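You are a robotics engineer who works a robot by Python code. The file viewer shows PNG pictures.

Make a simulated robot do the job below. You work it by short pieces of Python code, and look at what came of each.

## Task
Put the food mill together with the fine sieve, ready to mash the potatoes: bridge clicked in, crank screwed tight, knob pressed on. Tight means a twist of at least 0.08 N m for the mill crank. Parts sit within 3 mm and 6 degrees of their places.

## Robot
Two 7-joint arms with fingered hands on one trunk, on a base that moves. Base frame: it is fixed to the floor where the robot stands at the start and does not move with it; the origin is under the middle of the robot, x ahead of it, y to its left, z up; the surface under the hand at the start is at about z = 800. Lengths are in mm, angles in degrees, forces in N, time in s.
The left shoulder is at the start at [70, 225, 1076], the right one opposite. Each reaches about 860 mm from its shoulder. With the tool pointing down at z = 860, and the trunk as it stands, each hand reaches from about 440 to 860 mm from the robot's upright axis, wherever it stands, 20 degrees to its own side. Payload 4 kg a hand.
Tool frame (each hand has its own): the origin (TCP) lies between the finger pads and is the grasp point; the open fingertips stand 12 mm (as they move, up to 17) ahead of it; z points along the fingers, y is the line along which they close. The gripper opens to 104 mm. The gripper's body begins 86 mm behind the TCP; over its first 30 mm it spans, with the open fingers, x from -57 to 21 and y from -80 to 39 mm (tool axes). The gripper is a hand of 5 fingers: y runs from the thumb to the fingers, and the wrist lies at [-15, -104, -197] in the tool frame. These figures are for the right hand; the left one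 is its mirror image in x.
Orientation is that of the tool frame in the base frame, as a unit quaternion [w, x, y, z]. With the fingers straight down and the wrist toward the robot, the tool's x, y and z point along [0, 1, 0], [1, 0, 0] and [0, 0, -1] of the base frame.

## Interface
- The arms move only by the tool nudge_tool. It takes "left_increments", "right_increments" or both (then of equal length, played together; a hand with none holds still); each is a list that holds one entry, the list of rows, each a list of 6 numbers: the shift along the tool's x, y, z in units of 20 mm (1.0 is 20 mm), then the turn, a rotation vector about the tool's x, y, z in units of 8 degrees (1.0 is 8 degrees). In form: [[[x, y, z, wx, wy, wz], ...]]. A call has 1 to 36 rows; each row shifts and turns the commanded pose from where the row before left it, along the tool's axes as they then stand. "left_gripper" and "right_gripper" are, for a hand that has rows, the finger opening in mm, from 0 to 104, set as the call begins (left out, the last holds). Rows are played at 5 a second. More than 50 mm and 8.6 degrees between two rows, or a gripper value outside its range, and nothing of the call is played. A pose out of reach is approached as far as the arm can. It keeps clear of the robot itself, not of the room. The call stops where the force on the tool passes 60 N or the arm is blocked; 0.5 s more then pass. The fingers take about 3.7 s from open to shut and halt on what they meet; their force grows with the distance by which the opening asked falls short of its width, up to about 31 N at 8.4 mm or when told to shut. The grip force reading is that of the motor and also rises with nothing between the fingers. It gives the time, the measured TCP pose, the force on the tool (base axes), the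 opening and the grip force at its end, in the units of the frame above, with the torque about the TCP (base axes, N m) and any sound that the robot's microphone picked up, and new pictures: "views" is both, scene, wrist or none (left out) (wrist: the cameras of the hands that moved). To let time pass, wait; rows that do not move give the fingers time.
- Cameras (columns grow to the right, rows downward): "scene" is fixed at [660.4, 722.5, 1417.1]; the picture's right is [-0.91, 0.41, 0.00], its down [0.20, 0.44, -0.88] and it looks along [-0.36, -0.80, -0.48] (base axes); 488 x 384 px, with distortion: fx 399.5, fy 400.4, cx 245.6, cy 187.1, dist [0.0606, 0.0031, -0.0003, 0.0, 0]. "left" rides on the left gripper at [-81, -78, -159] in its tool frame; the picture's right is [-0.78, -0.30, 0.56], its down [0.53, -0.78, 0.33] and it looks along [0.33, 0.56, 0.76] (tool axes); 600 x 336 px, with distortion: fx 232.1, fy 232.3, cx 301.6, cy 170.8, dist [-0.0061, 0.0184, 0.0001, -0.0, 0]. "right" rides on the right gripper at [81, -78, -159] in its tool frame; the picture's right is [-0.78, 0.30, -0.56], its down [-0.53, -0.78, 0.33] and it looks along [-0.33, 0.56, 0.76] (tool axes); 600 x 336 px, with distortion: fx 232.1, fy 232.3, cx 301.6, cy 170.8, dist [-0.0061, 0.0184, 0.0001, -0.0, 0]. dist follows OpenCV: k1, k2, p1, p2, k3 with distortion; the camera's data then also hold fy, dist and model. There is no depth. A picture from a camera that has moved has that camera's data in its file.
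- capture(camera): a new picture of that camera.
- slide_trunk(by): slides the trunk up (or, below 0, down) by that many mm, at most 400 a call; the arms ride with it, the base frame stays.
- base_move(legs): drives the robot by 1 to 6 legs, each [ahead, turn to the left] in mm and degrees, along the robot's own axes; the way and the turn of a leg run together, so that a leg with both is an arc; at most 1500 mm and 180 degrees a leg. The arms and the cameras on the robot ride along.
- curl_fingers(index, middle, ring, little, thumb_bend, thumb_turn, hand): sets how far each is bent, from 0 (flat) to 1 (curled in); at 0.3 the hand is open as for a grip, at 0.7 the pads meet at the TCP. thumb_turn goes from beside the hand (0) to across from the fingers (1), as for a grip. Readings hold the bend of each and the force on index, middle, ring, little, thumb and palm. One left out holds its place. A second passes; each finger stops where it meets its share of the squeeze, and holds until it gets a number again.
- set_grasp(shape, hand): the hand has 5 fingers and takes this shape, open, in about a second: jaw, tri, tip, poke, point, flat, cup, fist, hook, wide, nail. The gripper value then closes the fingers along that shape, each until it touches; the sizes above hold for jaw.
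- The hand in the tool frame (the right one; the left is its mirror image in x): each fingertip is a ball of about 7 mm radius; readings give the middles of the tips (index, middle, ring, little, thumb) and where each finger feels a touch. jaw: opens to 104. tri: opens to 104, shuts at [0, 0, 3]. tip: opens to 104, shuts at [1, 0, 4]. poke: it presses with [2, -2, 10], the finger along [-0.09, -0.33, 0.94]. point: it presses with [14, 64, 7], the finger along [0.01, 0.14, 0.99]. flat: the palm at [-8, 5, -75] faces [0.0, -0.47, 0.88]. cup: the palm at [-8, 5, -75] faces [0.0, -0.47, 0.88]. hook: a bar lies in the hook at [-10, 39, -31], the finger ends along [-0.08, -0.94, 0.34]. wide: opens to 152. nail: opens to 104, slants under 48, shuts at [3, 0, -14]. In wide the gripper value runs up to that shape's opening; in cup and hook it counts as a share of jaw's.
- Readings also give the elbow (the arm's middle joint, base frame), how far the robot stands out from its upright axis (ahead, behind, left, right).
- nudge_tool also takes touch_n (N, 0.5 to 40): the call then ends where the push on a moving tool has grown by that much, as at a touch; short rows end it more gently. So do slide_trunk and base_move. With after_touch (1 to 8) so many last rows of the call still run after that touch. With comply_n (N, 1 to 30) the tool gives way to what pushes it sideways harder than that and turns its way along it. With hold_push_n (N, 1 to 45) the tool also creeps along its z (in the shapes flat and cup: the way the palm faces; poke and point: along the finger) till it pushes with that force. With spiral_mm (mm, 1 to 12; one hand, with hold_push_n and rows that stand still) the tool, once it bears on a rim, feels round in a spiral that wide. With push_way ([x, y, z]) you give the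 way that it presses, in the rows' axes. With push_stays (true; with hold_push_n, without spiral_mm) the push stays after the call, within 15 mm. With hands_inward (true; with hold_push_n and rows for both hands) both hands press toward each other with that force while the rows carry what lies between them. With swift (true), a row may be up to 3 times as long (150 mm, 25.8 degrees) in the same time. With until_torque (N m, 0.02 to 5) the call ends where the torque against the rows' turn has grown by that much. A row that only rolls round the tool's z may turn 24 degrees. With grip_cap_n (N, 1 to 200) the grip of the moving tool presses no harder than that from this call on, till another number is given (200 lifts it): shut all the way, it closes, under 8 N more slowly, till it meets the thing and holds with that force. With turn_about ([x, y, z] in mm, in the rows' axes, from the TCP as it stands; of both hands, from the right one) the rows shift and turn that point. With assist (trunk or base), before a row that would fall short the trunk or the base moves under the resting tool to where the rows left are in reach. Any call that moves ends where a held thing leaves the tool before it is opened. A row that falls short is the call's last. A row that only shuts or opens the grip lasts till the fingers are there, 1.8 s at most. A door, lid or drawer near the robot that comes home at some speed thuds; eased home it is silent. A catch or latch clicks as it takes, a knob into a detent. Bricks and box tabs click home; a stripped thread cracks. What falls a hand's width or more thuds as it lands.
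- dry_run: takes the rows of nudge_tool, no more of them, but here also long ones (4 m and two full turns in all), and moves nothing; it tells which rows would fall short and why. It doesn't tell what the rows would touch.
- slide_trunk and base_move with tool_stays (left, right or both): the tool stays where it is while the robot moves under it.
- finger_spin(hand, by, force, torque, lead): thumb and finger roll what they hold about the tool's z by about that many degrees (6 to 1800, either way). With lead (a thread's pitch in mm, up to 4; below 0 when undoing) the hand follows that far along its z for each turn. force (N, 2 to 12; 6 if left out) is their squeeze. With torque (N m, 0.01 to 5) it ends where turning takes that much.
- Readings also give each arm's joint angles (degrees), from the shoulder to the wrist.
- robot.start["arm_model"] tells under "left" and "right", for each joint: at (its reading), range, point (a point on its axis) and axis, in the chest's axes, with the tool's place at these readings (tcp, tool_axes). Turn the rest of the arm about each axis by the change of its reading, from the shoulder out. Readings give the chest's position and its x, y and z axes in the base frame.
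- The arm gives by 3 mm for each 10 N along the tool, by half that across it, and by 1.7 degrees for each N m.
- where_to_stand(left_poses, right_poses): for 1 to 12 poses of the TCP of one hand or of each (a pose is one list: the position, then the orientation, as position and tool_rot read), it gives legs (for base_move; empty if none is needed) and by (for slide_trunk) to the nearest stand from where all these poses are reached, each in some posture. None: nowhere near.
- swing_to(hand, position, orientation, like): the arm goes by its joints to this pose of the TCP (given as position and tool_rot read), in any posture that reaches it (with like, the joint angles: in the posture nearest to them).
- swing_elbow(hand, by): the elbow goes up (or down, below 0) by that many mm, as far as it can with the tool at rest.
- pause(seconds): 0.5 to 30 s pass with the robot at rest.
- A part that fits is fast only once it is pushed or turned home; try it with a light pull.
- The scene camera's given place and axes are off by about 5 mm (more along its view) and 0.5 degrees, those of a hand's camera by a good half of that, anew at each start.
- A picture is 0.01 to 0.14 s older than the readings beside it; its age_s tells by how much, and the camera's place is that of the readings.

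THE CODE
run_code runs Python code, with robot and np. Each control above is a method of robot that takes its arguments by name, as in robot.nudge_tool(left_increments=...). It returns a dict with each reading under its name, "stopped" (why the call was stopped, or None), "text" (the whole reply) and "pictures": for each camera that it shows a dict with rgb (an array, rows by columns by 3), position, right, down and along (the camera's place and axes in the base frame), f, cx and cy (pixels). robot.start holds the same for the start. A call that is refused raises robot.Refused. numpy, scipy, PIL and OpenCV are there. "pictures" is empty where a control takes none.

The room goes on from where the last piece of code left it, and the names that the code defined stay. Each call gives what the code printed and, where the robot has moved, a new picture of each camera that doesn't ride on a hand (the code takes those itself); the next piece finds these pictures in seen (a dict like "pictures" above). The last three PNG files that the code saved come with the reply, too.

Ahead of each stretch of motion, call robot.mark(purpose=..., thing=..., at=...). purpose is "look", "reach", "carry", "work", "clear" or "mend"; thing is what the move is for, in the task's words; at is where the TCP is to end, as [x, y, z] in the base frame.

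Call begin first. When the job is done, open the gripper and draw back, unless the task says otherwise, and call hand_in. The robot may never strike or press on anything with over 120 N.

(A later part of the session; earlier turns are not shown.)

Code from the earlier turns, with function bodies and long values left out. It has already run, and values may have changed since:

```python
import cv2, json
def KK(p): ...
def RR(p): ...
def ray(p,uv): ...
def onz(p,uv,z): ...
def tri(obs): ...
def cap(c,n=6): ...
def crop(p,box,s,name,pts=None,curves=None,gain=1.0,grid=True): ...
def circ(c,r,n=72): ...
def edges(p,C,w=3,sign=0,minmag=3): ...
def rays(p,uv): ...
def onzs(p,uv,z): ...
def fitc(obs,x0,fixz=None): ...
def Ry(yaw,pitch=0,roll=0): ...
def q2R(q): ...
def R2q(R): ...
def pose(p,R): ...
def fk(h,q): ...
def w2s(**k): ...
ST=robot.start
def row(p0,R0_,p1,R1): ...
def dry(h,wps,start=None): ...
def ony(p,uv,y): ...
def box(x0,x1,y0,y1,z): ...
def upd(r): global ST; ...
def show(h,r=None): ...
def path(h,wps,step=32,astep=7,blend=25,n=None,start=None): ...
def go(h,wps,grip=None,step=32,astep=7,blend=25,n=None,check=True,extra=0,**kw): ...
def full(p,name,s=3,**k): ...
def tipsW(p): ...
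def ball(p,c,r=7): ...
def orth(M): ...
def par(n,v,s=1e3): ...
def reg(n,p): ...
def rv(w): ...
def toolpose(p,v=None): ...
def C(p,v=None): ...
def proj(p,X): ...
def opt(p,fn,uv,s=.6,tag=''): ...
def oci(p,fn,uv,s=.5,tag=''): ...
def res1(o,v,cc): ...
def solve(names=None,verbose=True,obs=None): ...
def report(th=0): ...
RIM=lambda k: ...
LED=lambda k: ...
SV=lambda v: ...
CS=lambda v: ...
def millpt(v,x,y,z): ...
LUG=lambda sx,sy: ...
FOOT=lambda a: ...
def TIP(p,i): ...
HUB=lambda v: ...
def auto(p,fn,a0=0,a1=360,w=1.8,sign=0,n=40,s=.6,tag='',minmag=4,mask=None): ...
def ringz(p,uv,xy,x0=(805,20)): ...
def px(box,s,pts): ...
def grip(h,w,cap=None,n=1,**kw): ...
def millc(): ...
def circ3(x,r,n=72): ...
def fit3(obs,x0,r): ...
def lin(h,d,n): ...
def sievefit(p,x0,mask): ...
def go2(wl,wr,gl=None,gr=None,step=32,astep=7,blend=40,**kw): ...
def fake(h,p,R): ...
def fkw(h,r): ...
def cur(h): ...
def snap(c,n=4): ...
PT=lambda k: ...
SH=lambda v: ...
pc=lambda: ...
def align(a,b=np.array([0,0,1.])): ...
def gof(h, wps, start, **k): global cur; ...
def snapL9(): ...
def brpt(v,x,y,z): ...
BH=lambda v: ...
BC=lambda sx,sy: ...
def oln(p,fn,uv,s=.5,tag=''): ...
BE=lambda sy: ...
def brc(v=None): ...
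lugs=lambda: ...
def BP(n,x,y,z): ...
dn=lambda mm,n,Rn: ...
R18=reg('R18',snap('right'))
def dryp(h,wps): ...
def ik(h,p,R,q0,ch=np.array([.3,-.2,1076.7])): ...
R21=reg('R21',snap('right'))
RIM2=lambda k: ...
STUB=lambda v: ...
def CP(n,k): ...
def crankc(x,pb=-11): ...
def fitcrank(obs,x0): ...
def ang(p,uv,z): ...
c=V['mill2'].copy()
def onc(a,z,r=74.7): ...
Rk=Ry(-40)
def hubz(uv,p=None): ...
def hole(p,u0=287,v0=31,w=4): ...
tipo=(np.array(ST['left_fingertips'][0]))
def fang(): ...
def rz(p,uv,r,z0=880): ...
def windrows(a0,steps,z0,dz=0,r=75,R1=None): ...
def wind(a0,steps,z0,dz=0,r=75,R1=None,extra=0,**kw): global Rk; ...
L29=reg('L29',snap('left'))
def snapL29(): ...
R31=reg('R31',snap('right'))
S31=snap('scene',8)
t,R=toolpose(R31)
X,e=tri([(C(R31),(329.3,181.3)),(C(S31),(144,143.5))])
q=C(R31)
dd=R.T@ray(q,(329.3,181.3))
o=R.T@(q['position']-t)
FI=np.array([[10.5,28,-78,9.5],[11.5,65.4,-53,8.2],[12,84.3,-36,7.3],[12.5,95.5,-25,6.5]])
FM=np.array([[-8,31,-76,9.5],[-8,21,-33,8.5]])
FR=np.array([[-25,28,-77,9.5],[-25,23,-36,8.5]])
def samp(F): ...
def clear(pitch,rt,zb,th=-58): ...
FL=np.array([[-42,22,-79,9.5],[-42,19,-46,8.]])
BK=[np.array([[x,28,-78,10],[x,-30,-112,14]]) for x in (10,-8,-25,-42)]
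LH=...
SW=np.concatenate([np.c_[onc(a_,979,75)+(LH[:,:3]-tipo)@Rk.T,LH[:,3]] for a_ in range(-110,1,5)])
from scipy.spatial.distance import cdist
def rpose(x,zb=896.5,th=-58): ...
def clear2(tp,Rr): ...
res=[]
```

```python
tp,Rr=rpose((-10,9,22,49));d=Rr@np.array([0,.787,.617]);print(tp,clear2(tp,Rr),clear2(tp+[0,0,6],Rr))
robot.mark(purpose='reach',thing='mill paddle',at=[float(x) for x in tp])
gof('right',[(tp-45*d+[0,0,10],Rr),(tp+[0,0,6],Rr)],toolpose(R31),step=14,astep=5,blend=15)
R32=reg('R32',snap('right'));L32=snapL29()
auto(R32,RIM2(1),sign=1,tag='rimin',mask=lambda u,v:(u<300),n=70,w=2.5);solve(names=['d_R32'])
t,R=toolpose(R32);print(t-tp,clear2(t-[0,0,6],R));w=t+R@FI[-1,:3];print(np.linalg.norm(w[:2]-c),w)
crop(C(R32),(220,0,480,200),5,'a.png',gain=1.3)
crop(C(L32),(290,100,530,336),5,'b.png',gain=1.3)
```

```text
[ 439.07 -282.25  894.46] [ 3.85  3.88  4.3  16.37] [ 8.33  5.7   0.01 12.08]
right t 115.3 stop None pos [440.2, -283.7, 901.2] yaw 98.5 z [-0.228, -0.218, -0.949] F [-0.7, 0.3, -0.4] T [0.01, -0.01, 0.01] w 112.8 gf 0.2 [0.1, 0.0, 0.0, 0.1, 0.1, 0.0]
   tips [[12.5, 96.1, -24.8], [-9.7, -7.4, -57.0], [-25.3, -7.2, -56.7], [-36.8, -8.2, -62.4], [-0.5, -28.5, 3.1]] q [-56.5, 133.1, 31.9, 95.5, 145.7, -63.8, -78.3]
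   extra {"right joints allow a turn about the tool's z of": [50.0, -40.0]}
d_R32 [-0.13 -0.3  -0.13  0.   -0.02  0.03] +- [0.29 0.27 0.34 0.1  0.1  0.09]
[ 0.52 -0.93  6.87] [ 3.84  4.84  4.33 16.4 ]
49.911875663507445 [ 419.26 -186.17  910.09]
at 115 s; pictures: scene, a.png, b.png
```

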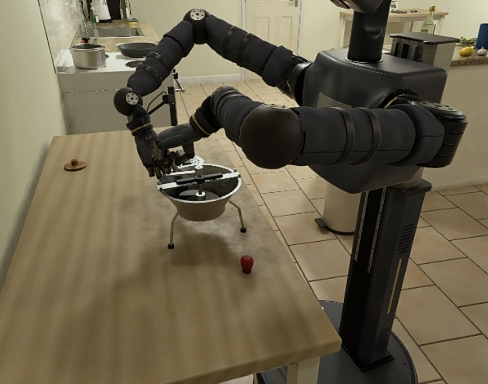

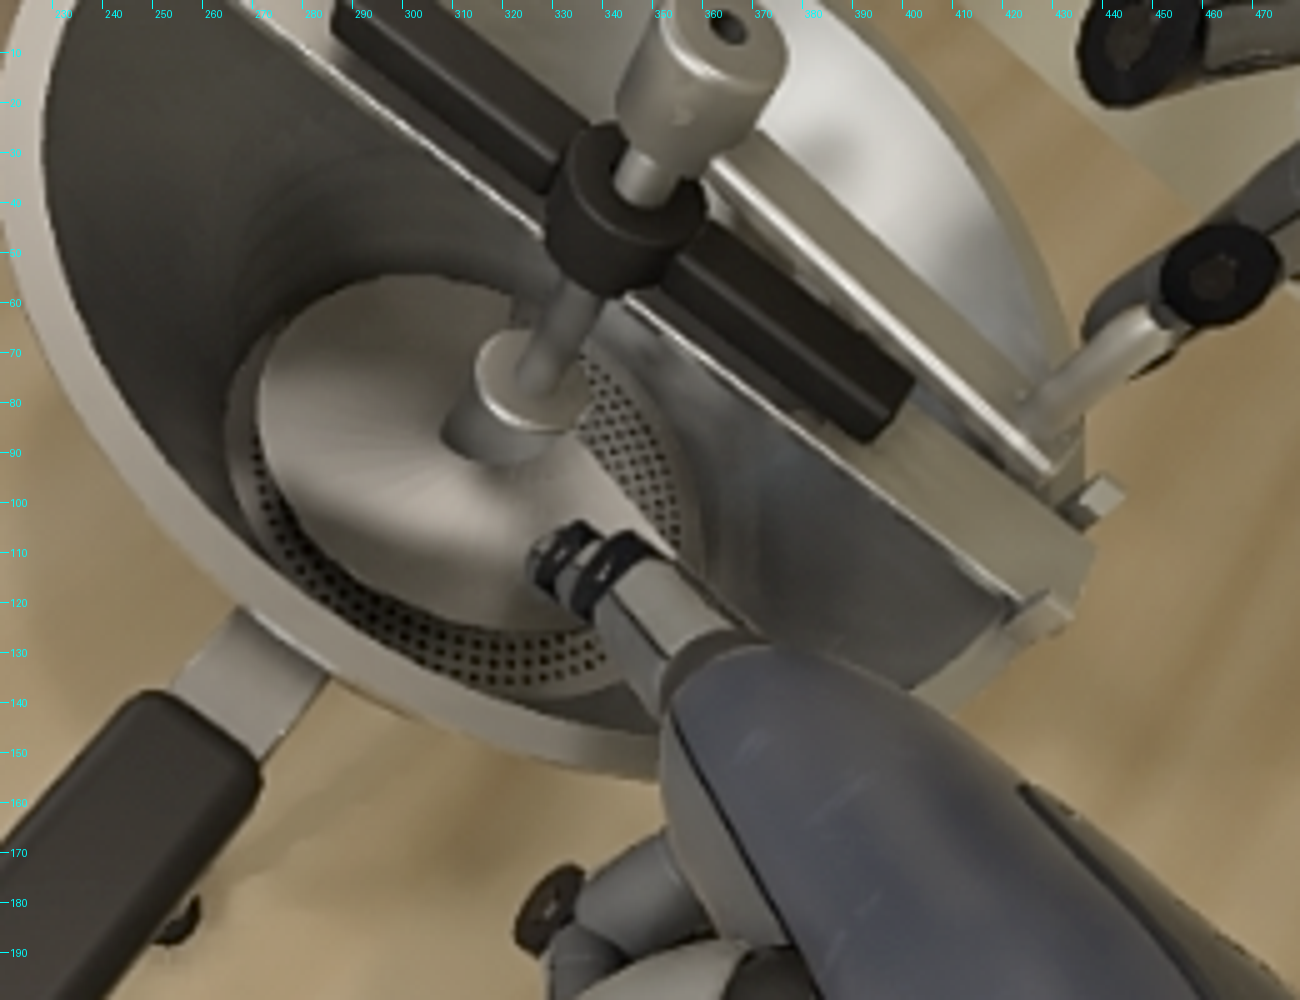

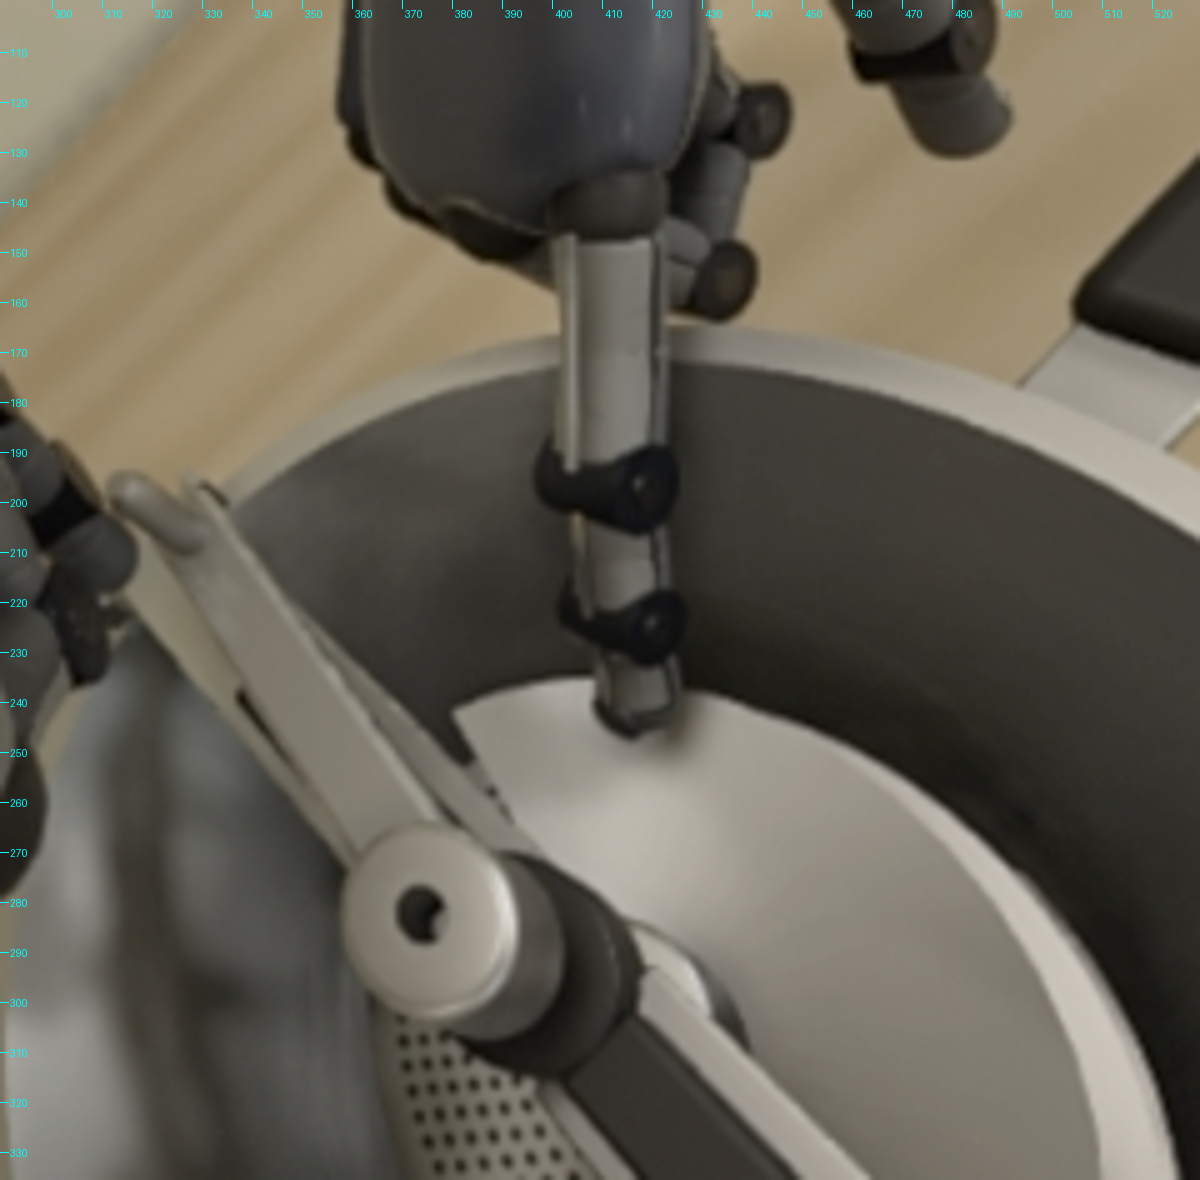

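```python
robot.mark(purpose='work',thing='mill paddle',at=[float(x) for x in tp])
rows=lin('right',[-.5,.9,-3],1)+lin('right',[0,0,-8],8)+lin('right',[0,0,-1],1)
r=upd(robot.nudge_tool(right_increments=[rows],touch_n=2.5,after_touch=1));show('right')
R33=reg('R33',snap('right'));L33=snapL29()
auto(R33,RIM2(1),sign=1,tag='rimin',mask=lambda u,v:(u<300),n=70,w=2.5);solve(names=['d_R33'])
t,R=toolpose(R33);print(t-tp,clear2(t,R));w=t+R@FI[-1,:3];print(np.linalg.norm(w[:2]-c),w)
crop(C(R33),(220,0,480,200),5,'a.png',gain=1.3)
crop(C(L33),(290,100,530,336),5,'b.png',gain=1.3)
print(robot.dry_run(left_increments=[windrows(fang(),[10]*36,982.5)])['text'])
```

```text
right t 118.2 stop stopped in row 10 (right hand): the force on the tool changed by as much as was asked; the commanded pose now lies on the row's line, as far along as the tool got pos [439.1, -283.1, 891.4] yaw 98.6 z [-0.226, -0.206, -0.952] F [-0.1, -1.2, 0.6] T [0.07, -0.03, 0.03] w 113.4 gf 0.5 [0.8, 0.0, 0.0, 0.1, 0.0, 0.1]
   tips [[11.5, 97.3, -25.1], [-9.7, -7.4, -57.0], [-25.3, -7.2, -56.7], [-36.8, -8.2, -62.4], [-0.5, -28.5, 3.1]] q [-58.3, 132.9, 32.4, 95.1, 145.8, -63.0, -79.3]
   extra {'right_touch': [[9.1, 99.2, -19.6], None, None, None, None], "right joints allow a turn about the tool's z of": [50.0, -40.0], 'stopped in row 10 (right hand)': "the force on the tool changed by as much as was asked; the commanded pose now lies on the row's line, as far along as the tool got"}
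d_R33 [ 0.52  0.21 -0.09 -0.02  0.02 -0.08] +- [0.35 0.28 0.34 0.1  0.1  0.1 ]
[ 0.11 -0.08 -3.14] [ 1.59  3.43  6.48 18.66]
49.08732362863874 [ 418.88 -185.43  901.35]
finger r 76.0 angle -0.7 z 982.1
every row is in reach
left fingertips at the last pose, as now bent (base frame): [[469.0, -145.0, 983.0], [459.0, -129.0, 1031.0], [462.0, -112.0, 1039.0], [464.0, -100.0, 1045.0], [455.0, -143.0, 1026.0]]
at 118 s; pictures: scene, a.png, b.png
```

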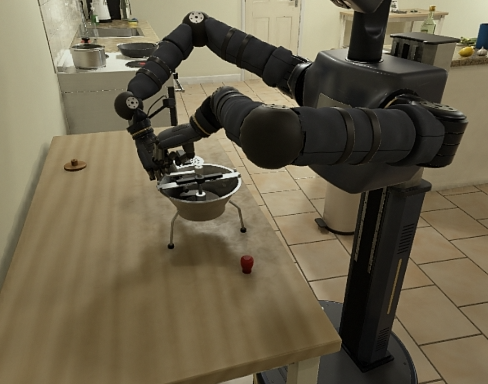

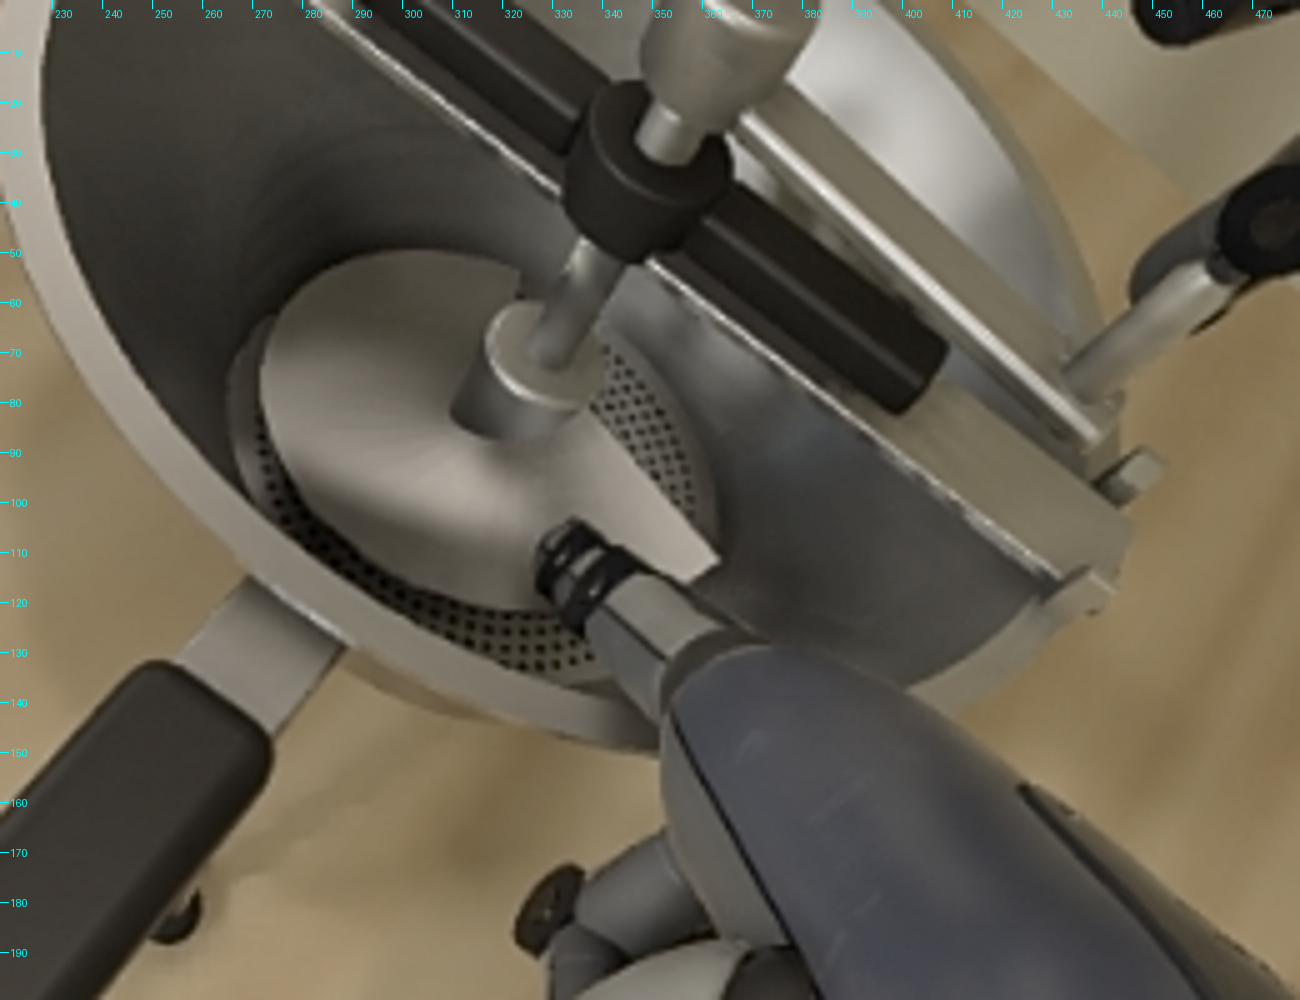

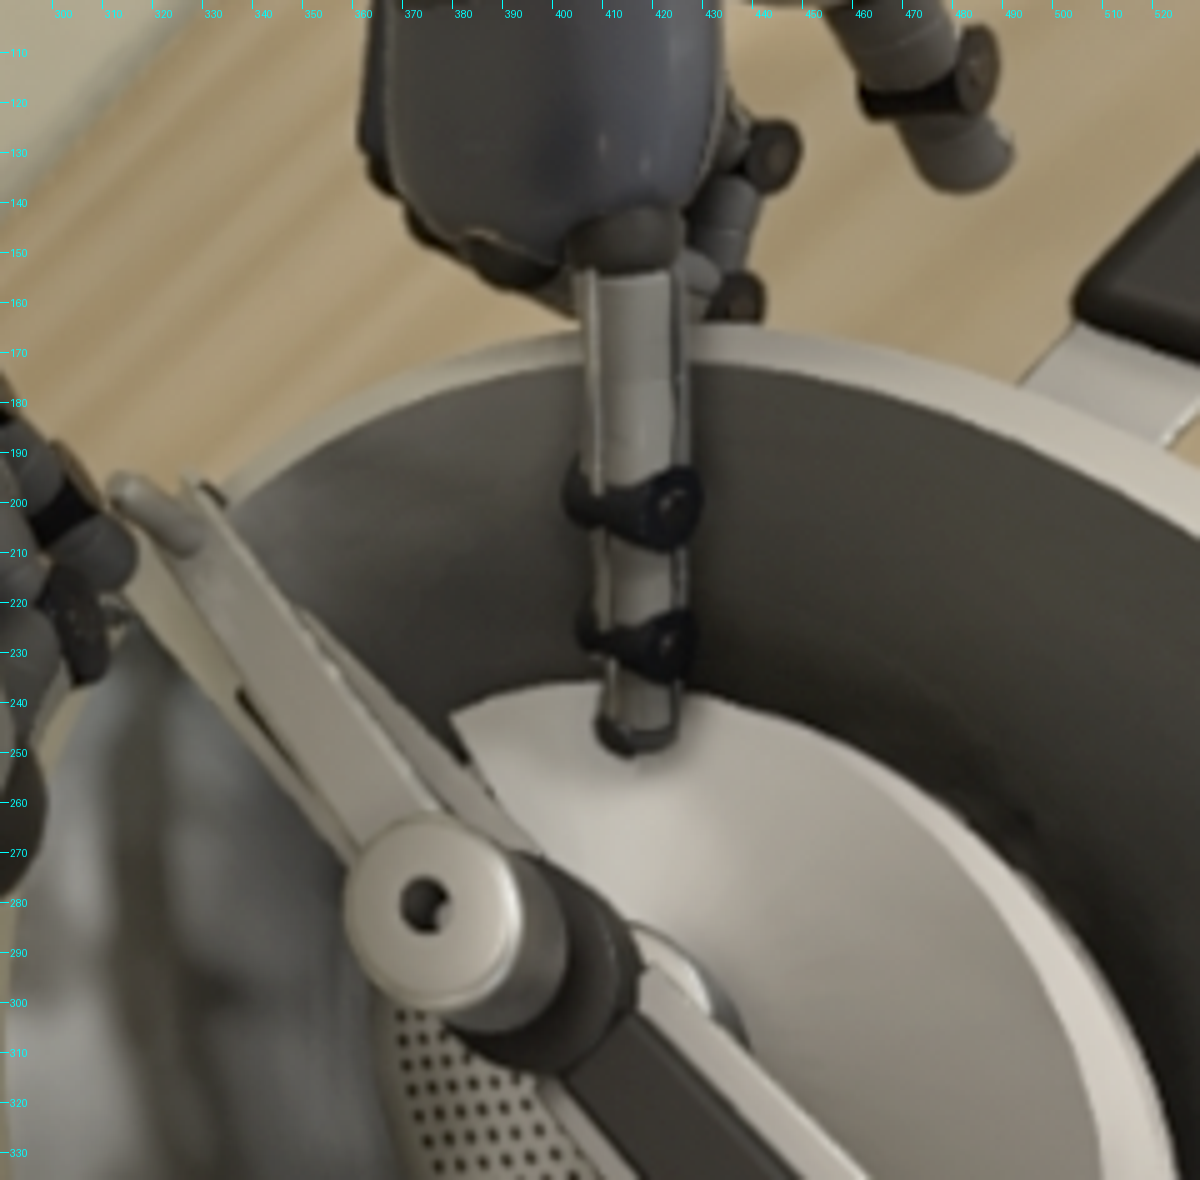

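```python
r=upd(robot.nudge_tool(right_increments=[lin('right',[0,0,.6],1)],grip_cap_n=4.5))
r=upd(robot.curl_fingers(index=.05,hand='right'));show('right');print(ST['right_bend'])
def snapAs(P):
    q=snap(P['cam']);q['name']=P['name'];q['tcp']=P['tcp'];q['R']=P['R'];return q
R34=reg('R34',snap('right'));L34=snapL29();S34=snap('scene',8)
crop(C(R34),(220,0,480,200),5,'a.png',gain=1.3)
crop(C(L34),(290,100,530,336),5,'b.png',gain=1.3)
```

```text
right t 119.8 stop None pos [439.4, -281.7, 892.3] yaw 98.6 z [-0.232, -0.212, -0.949] F [-0.6, 0.8, 1.8] T [0.13, 0.03, 0.04] w 112.6 gf 0.6 [2.3, 0.1, 0.0, 0.0, 0.1, 0.0]
   tips [[11.0, 95.9, -23.4], [-9.7, -7.4, -57.0], [-25.3, -7.2, -56.7], [-36.8, -8.2, -62.4], [-0.5, -28.5, 3.1]] q [-58.2, 133.2, 32.3, 95.0, 145.8, -63.2, -79.0]
   extra {'left_mean force': [0.06, -0.01, -0.03], 'right_mean force': [-0.03, 0.68, 0.57], 'right_touch': [[9.6, 97.8, -18.7], None, None, None, None]}
[0.0, 1.0, 0.95, 0.96, 0.58, 0.99]
at 120 s; pictures: scene, a.png, b.png
```

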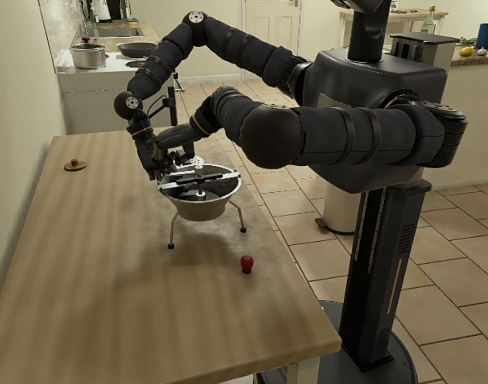

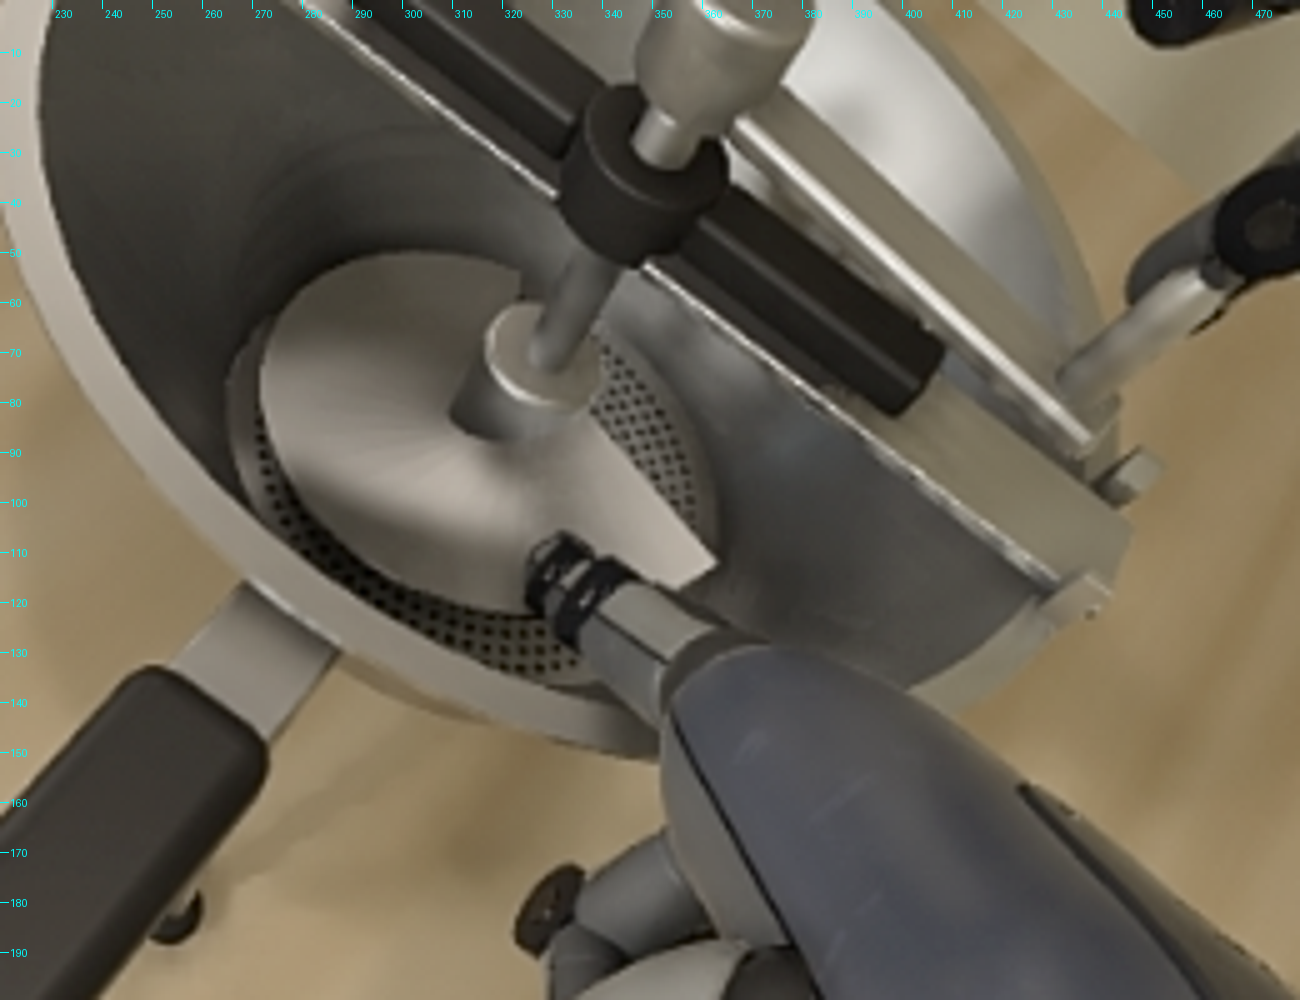

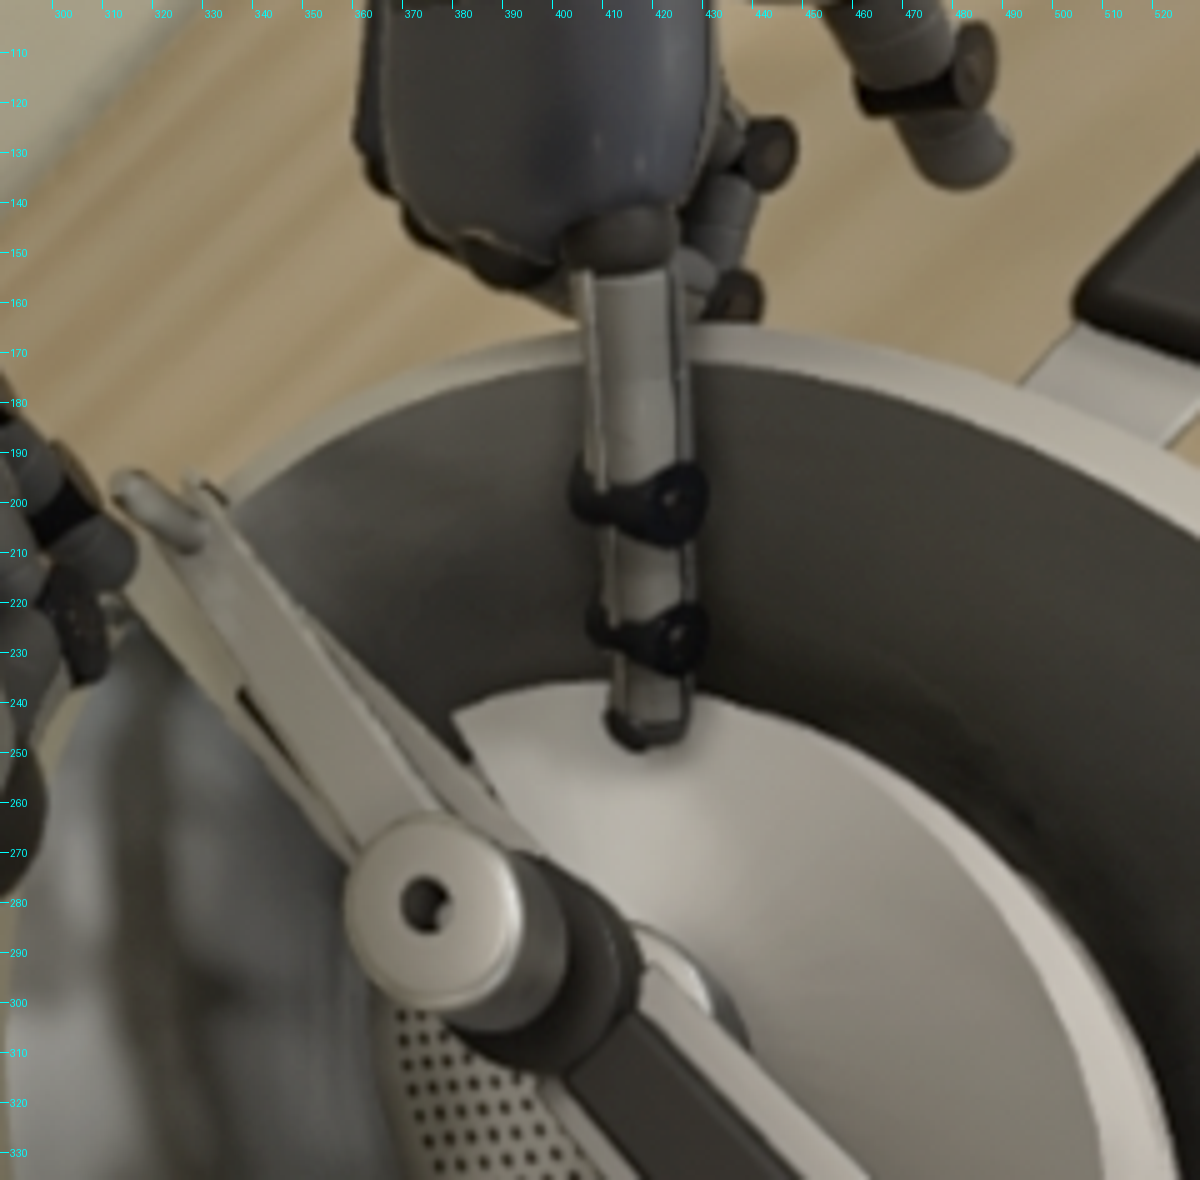

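```python
def shift(A,B,box,m=12):
    x0,y0,x1,y1=box;g=lambda P:cv2.resize(P['rgb'],None,fx=4,fy=4,interpolation=cv2.INTER_CUBIC)
    a_=g(A)[4*y0:4*y1,4*x0:4*x1];ya=max(0,y0-m);b_=g(B)[4*ya:4*(y1+m),4*(x0-m):4*(x1+m)]
    s=cv2.matchTemplate(b_,a_,cv2.TM_CCOEFF_NORMED);j,i=np.unravel_index(s.argmax(),s.shape);return np.array([i/4-m,j/4+ya-y0,s.max()])
robot.mark(purpose='work',thing='crank',at=[float(x) for x in onc(0,985)])
a=wind(fang(),[4,6,6],982.5)
R35=snapAs(R34);sh=shift(R34,R35,(350,100,368,118));print('blade',sh,ST['right_finger forces'],ST['right_fingertips'][0])
if np.hypot(*sh[:2])<4 and sh[2]>.85 and ST['left_finger forces'][0]<1:
    a=wind(a,[5]+[8]*9+[12]*20+[11,9,5,2],982.5,1)
    R36=snapAs(R34);print('blade',shift(R34,R36,(350,100,368,118)),'hub',shift(R34,R36,(345,2,365,26)),ST['right_finger forces'],ST['right_fingertips'][0])
else: R36=R35
L36=reg('L36',snap('left'));S36=snap('scene',8)
crop(C(R36),(220,0,480,200),5,'a.png',gain=1.3)
crop(C(L36),(290,100,530,336),5,'b.png',gain=1.3)
crop(C(S36),(130,120,250,205),10,'c.png',gain=1.3)
```

```text
finger r 76.1 angle -0.7 z 982.1
left t 120.9 stop None pos [464.4, -162.6, 986.1] yaw -25.2 z [0.187, -0.086, -0.979] F [0.6, 0.4, -0.3] T [-0.02, 0.01, 0.02] w 0.3 gf 0.0 [0.2, 0.1, 0.0, 0.0, 0.1, 0.1]
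   tips [[-2.2, 0.4, 3.9], [9.5, -3.9, -46.9], [24.5, -7.2, -54.7], [37.1, -8.8, -62.5], [-6.3, -3.5, -41.3]] q [99.2, 1.6, -95.9, 106.5, -132.3, 76.4, -91.2]
   extra {'right_touch': [[9.9, 97.3, -18.9], None, None, None, None], "left joints allow a turn about the tool's z of": [50.0, -80.0]}
finger r 74.9 angle -16.5 z 982.5
blade [-0.5   0.75  0.97] [2.9, 0.0, 0.0, 0.0, 0.0, 0.0] [11.7, 95.0, -23.6]
left t 128.2 stop None pos [468.2, -143.1, 983.1] yaw -25.2 z [0.187, -0.086, -0.979] F [0.5, 0.9, 0.4] T [0.01, 0.02, 0.03] w 0.3 gf 0.1 [0.2, 0.0, 0.1, 0.1, 0.1, 0.0]
   tips [[-2.0, 2.3, 4.4], [9.5, -3.9, -46.9], [24.5, -7.2, -54.7], [37.1, -8.8, -62.5], [-6.3, -3.5, -41.3]] q [97.7, 5.3, -94.8, 109.6, -133.4, 77.1, -92.7]
   extra {'right_touch': [[10.5, 98.6, -19.3], None, None, None, None], "left joints allow a turn about the tool's z of": [50.0, -90.0]}
finger r 75.2 angle -1.5 z 980.0
blade [ 0.25 -0.5   0.95] hub [-0.5   0.25  0.97] [1.4, 0.0, 0.1, 0.0, 0.0, 0.0] [11.4, 96.9, -24.5]
at 128 s; pictures: scene, a.png, b.png, c.png
```

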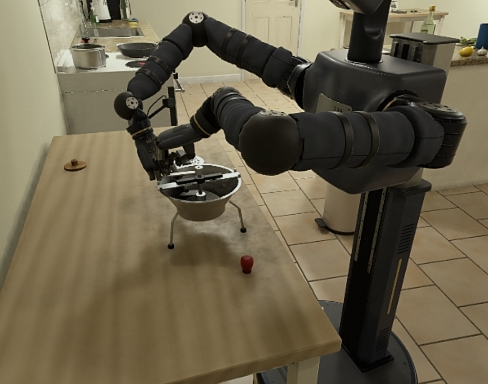

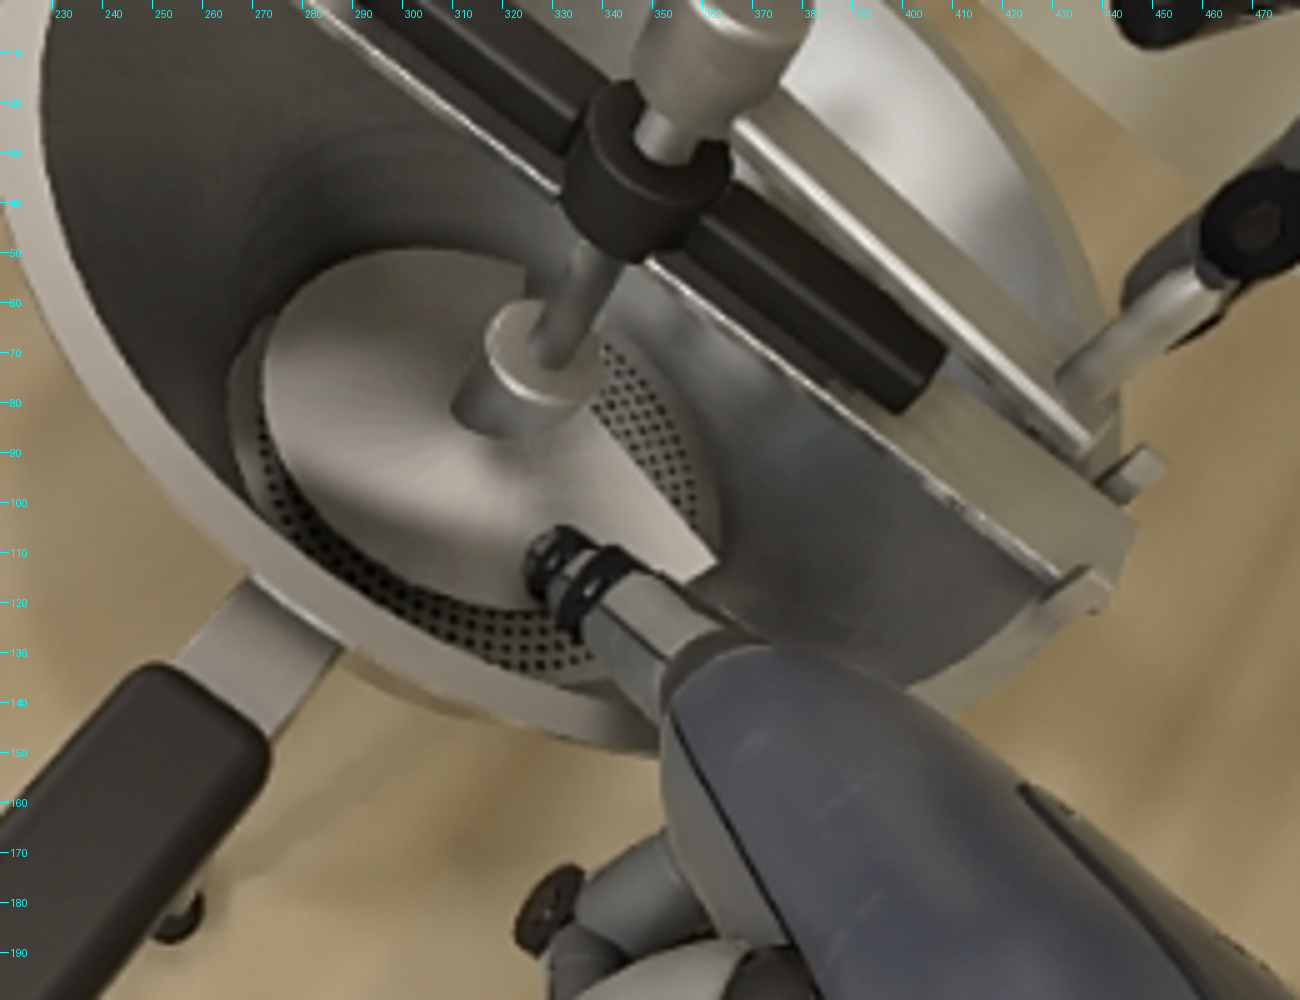

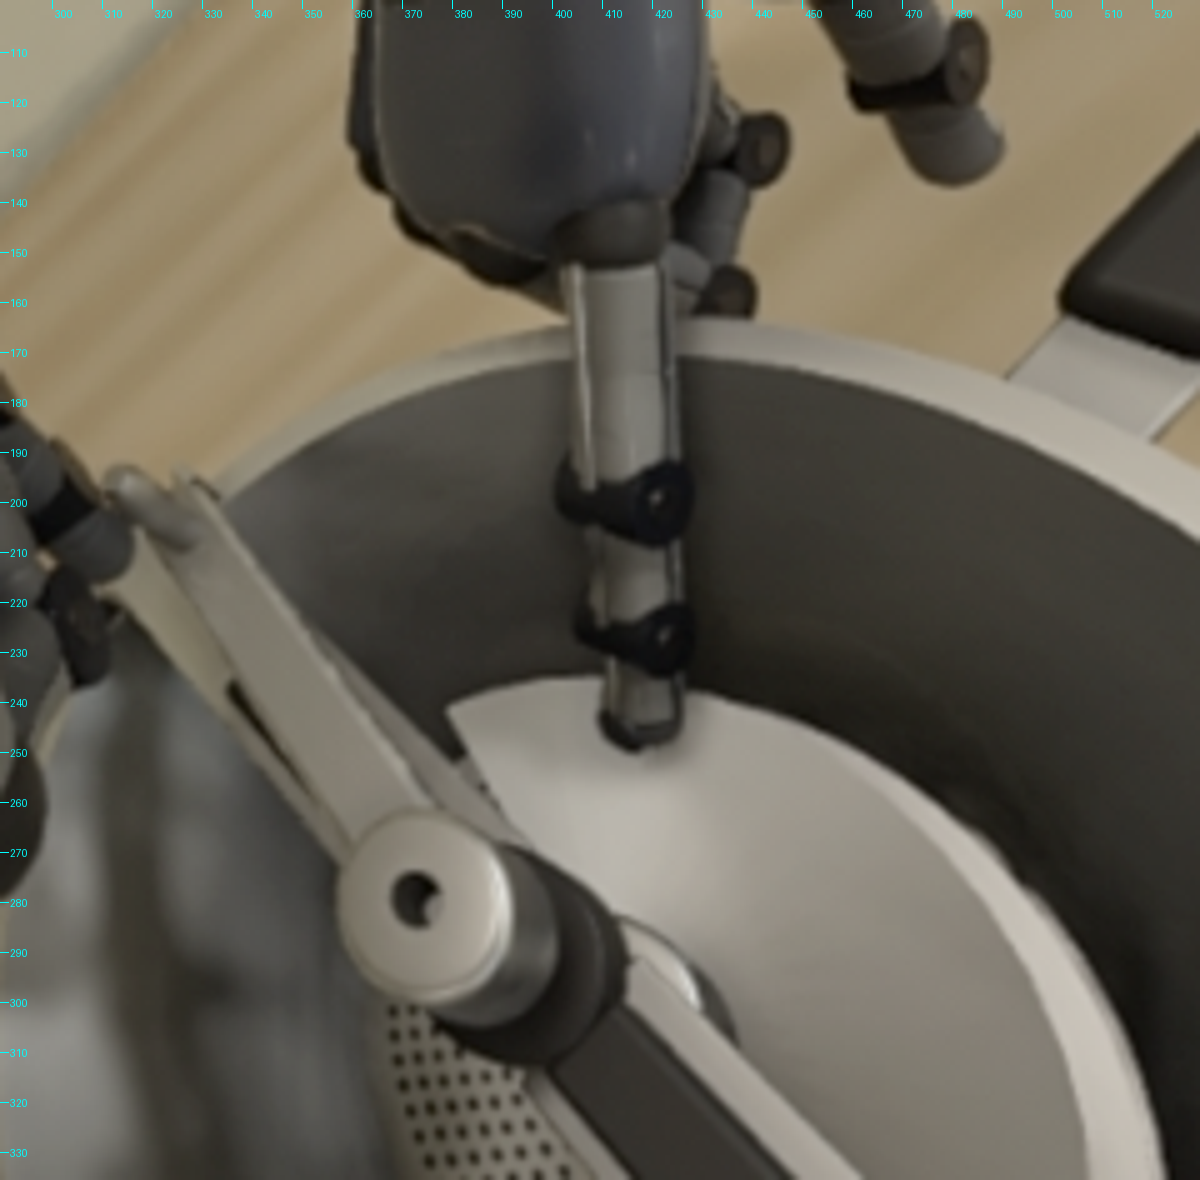

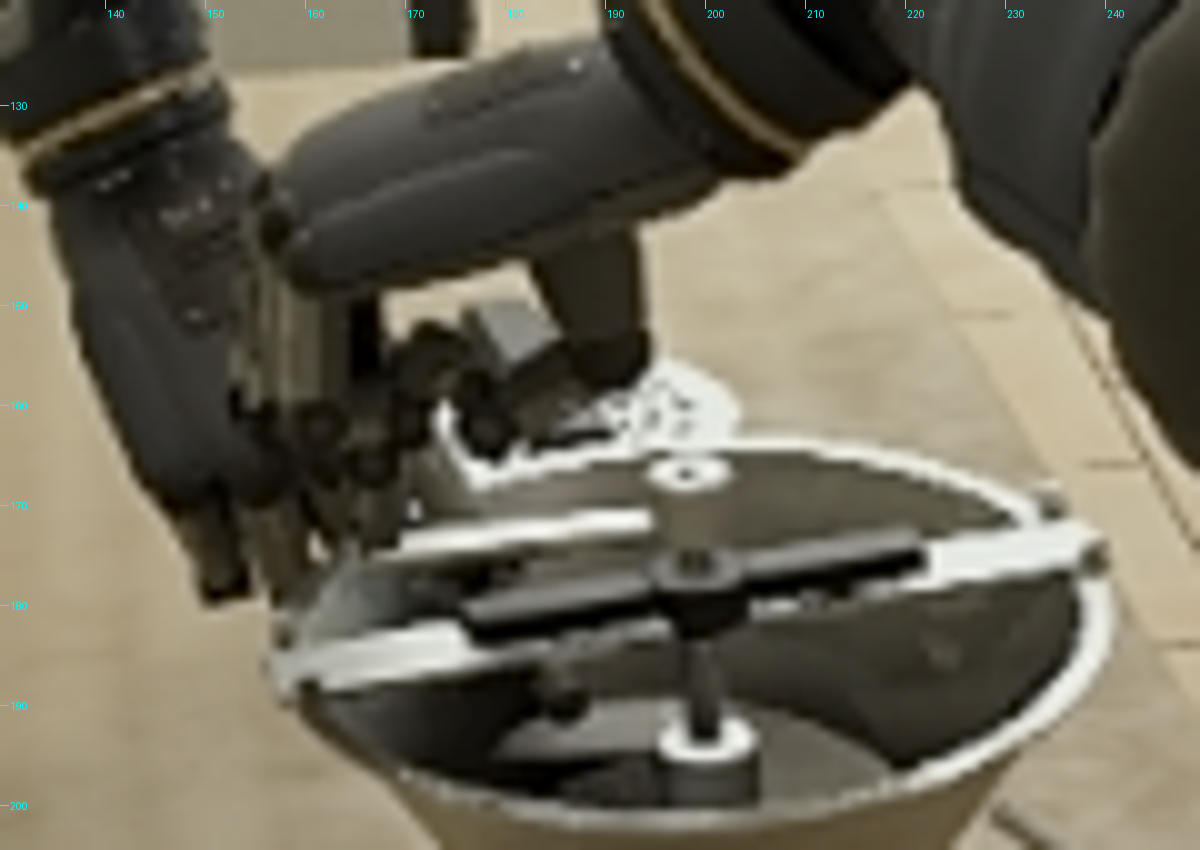

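```python
auto(R34,RIM2(1),sign=1,tag='rimin',mask=lambda u,v:(u<300),n=70,w=2.5);solve(names=['d_R34'],verbose=False)
def state(P):
    m=shift(R34,P,(328,34,352,56));hb=shift(R34,P,(345,1,366,17));bl=shift(R34,P,(350,100,368,118))
    q=C(R34);e=(proj(q,np.r_[c,969])-proj(q,np.r_[c,970])).ravel()
    print('mill',m,'sunk %.2f mm'%((hb[:2]-m[:2])@e/(e@e)),hb,'blade',bl,'rf',ST['right_finger forces'][0],'lf',ST['left_finger forces'][0]);return bl
state(R36)
cz=lambda:[circ((*c,965.3),11),circ((*c,981.3),11),circ((*c,952),13),circ((*c,952),5)]
crop(C(R34),(325,0,390,55),18,'a.png',gain=1.3,curves=cz())
sc=lambda:[circ((*c,952),5),circ((*c,960),5),circ((*c,961),3),circ((*c,971),2.5)]
crop(C(R21),(265,25,300,65),24,'b.png',gain=1.1,curves=sc())
auto(R18,RIM2(1),sign=1,tag='rimin',mask=lambda u,v:(u<200 and v>192) or (v>288) or (v<135 and u<300),n=60,w=3);solve(names=['d_R18'],verbose=False)
crop(C(R18),(280,192,320,230),24,'c.png',gain=1.1,curves=sc())
```

```text
mill [ 0.5  -0.75  0.97] sunk 0.95 mm [-0.5   0.25  0.97] blade [ 0.25 -0.5   0.95] rf 1.4 lf 0.2
at 128 s; pictures: a.png, b.png, c.png
```

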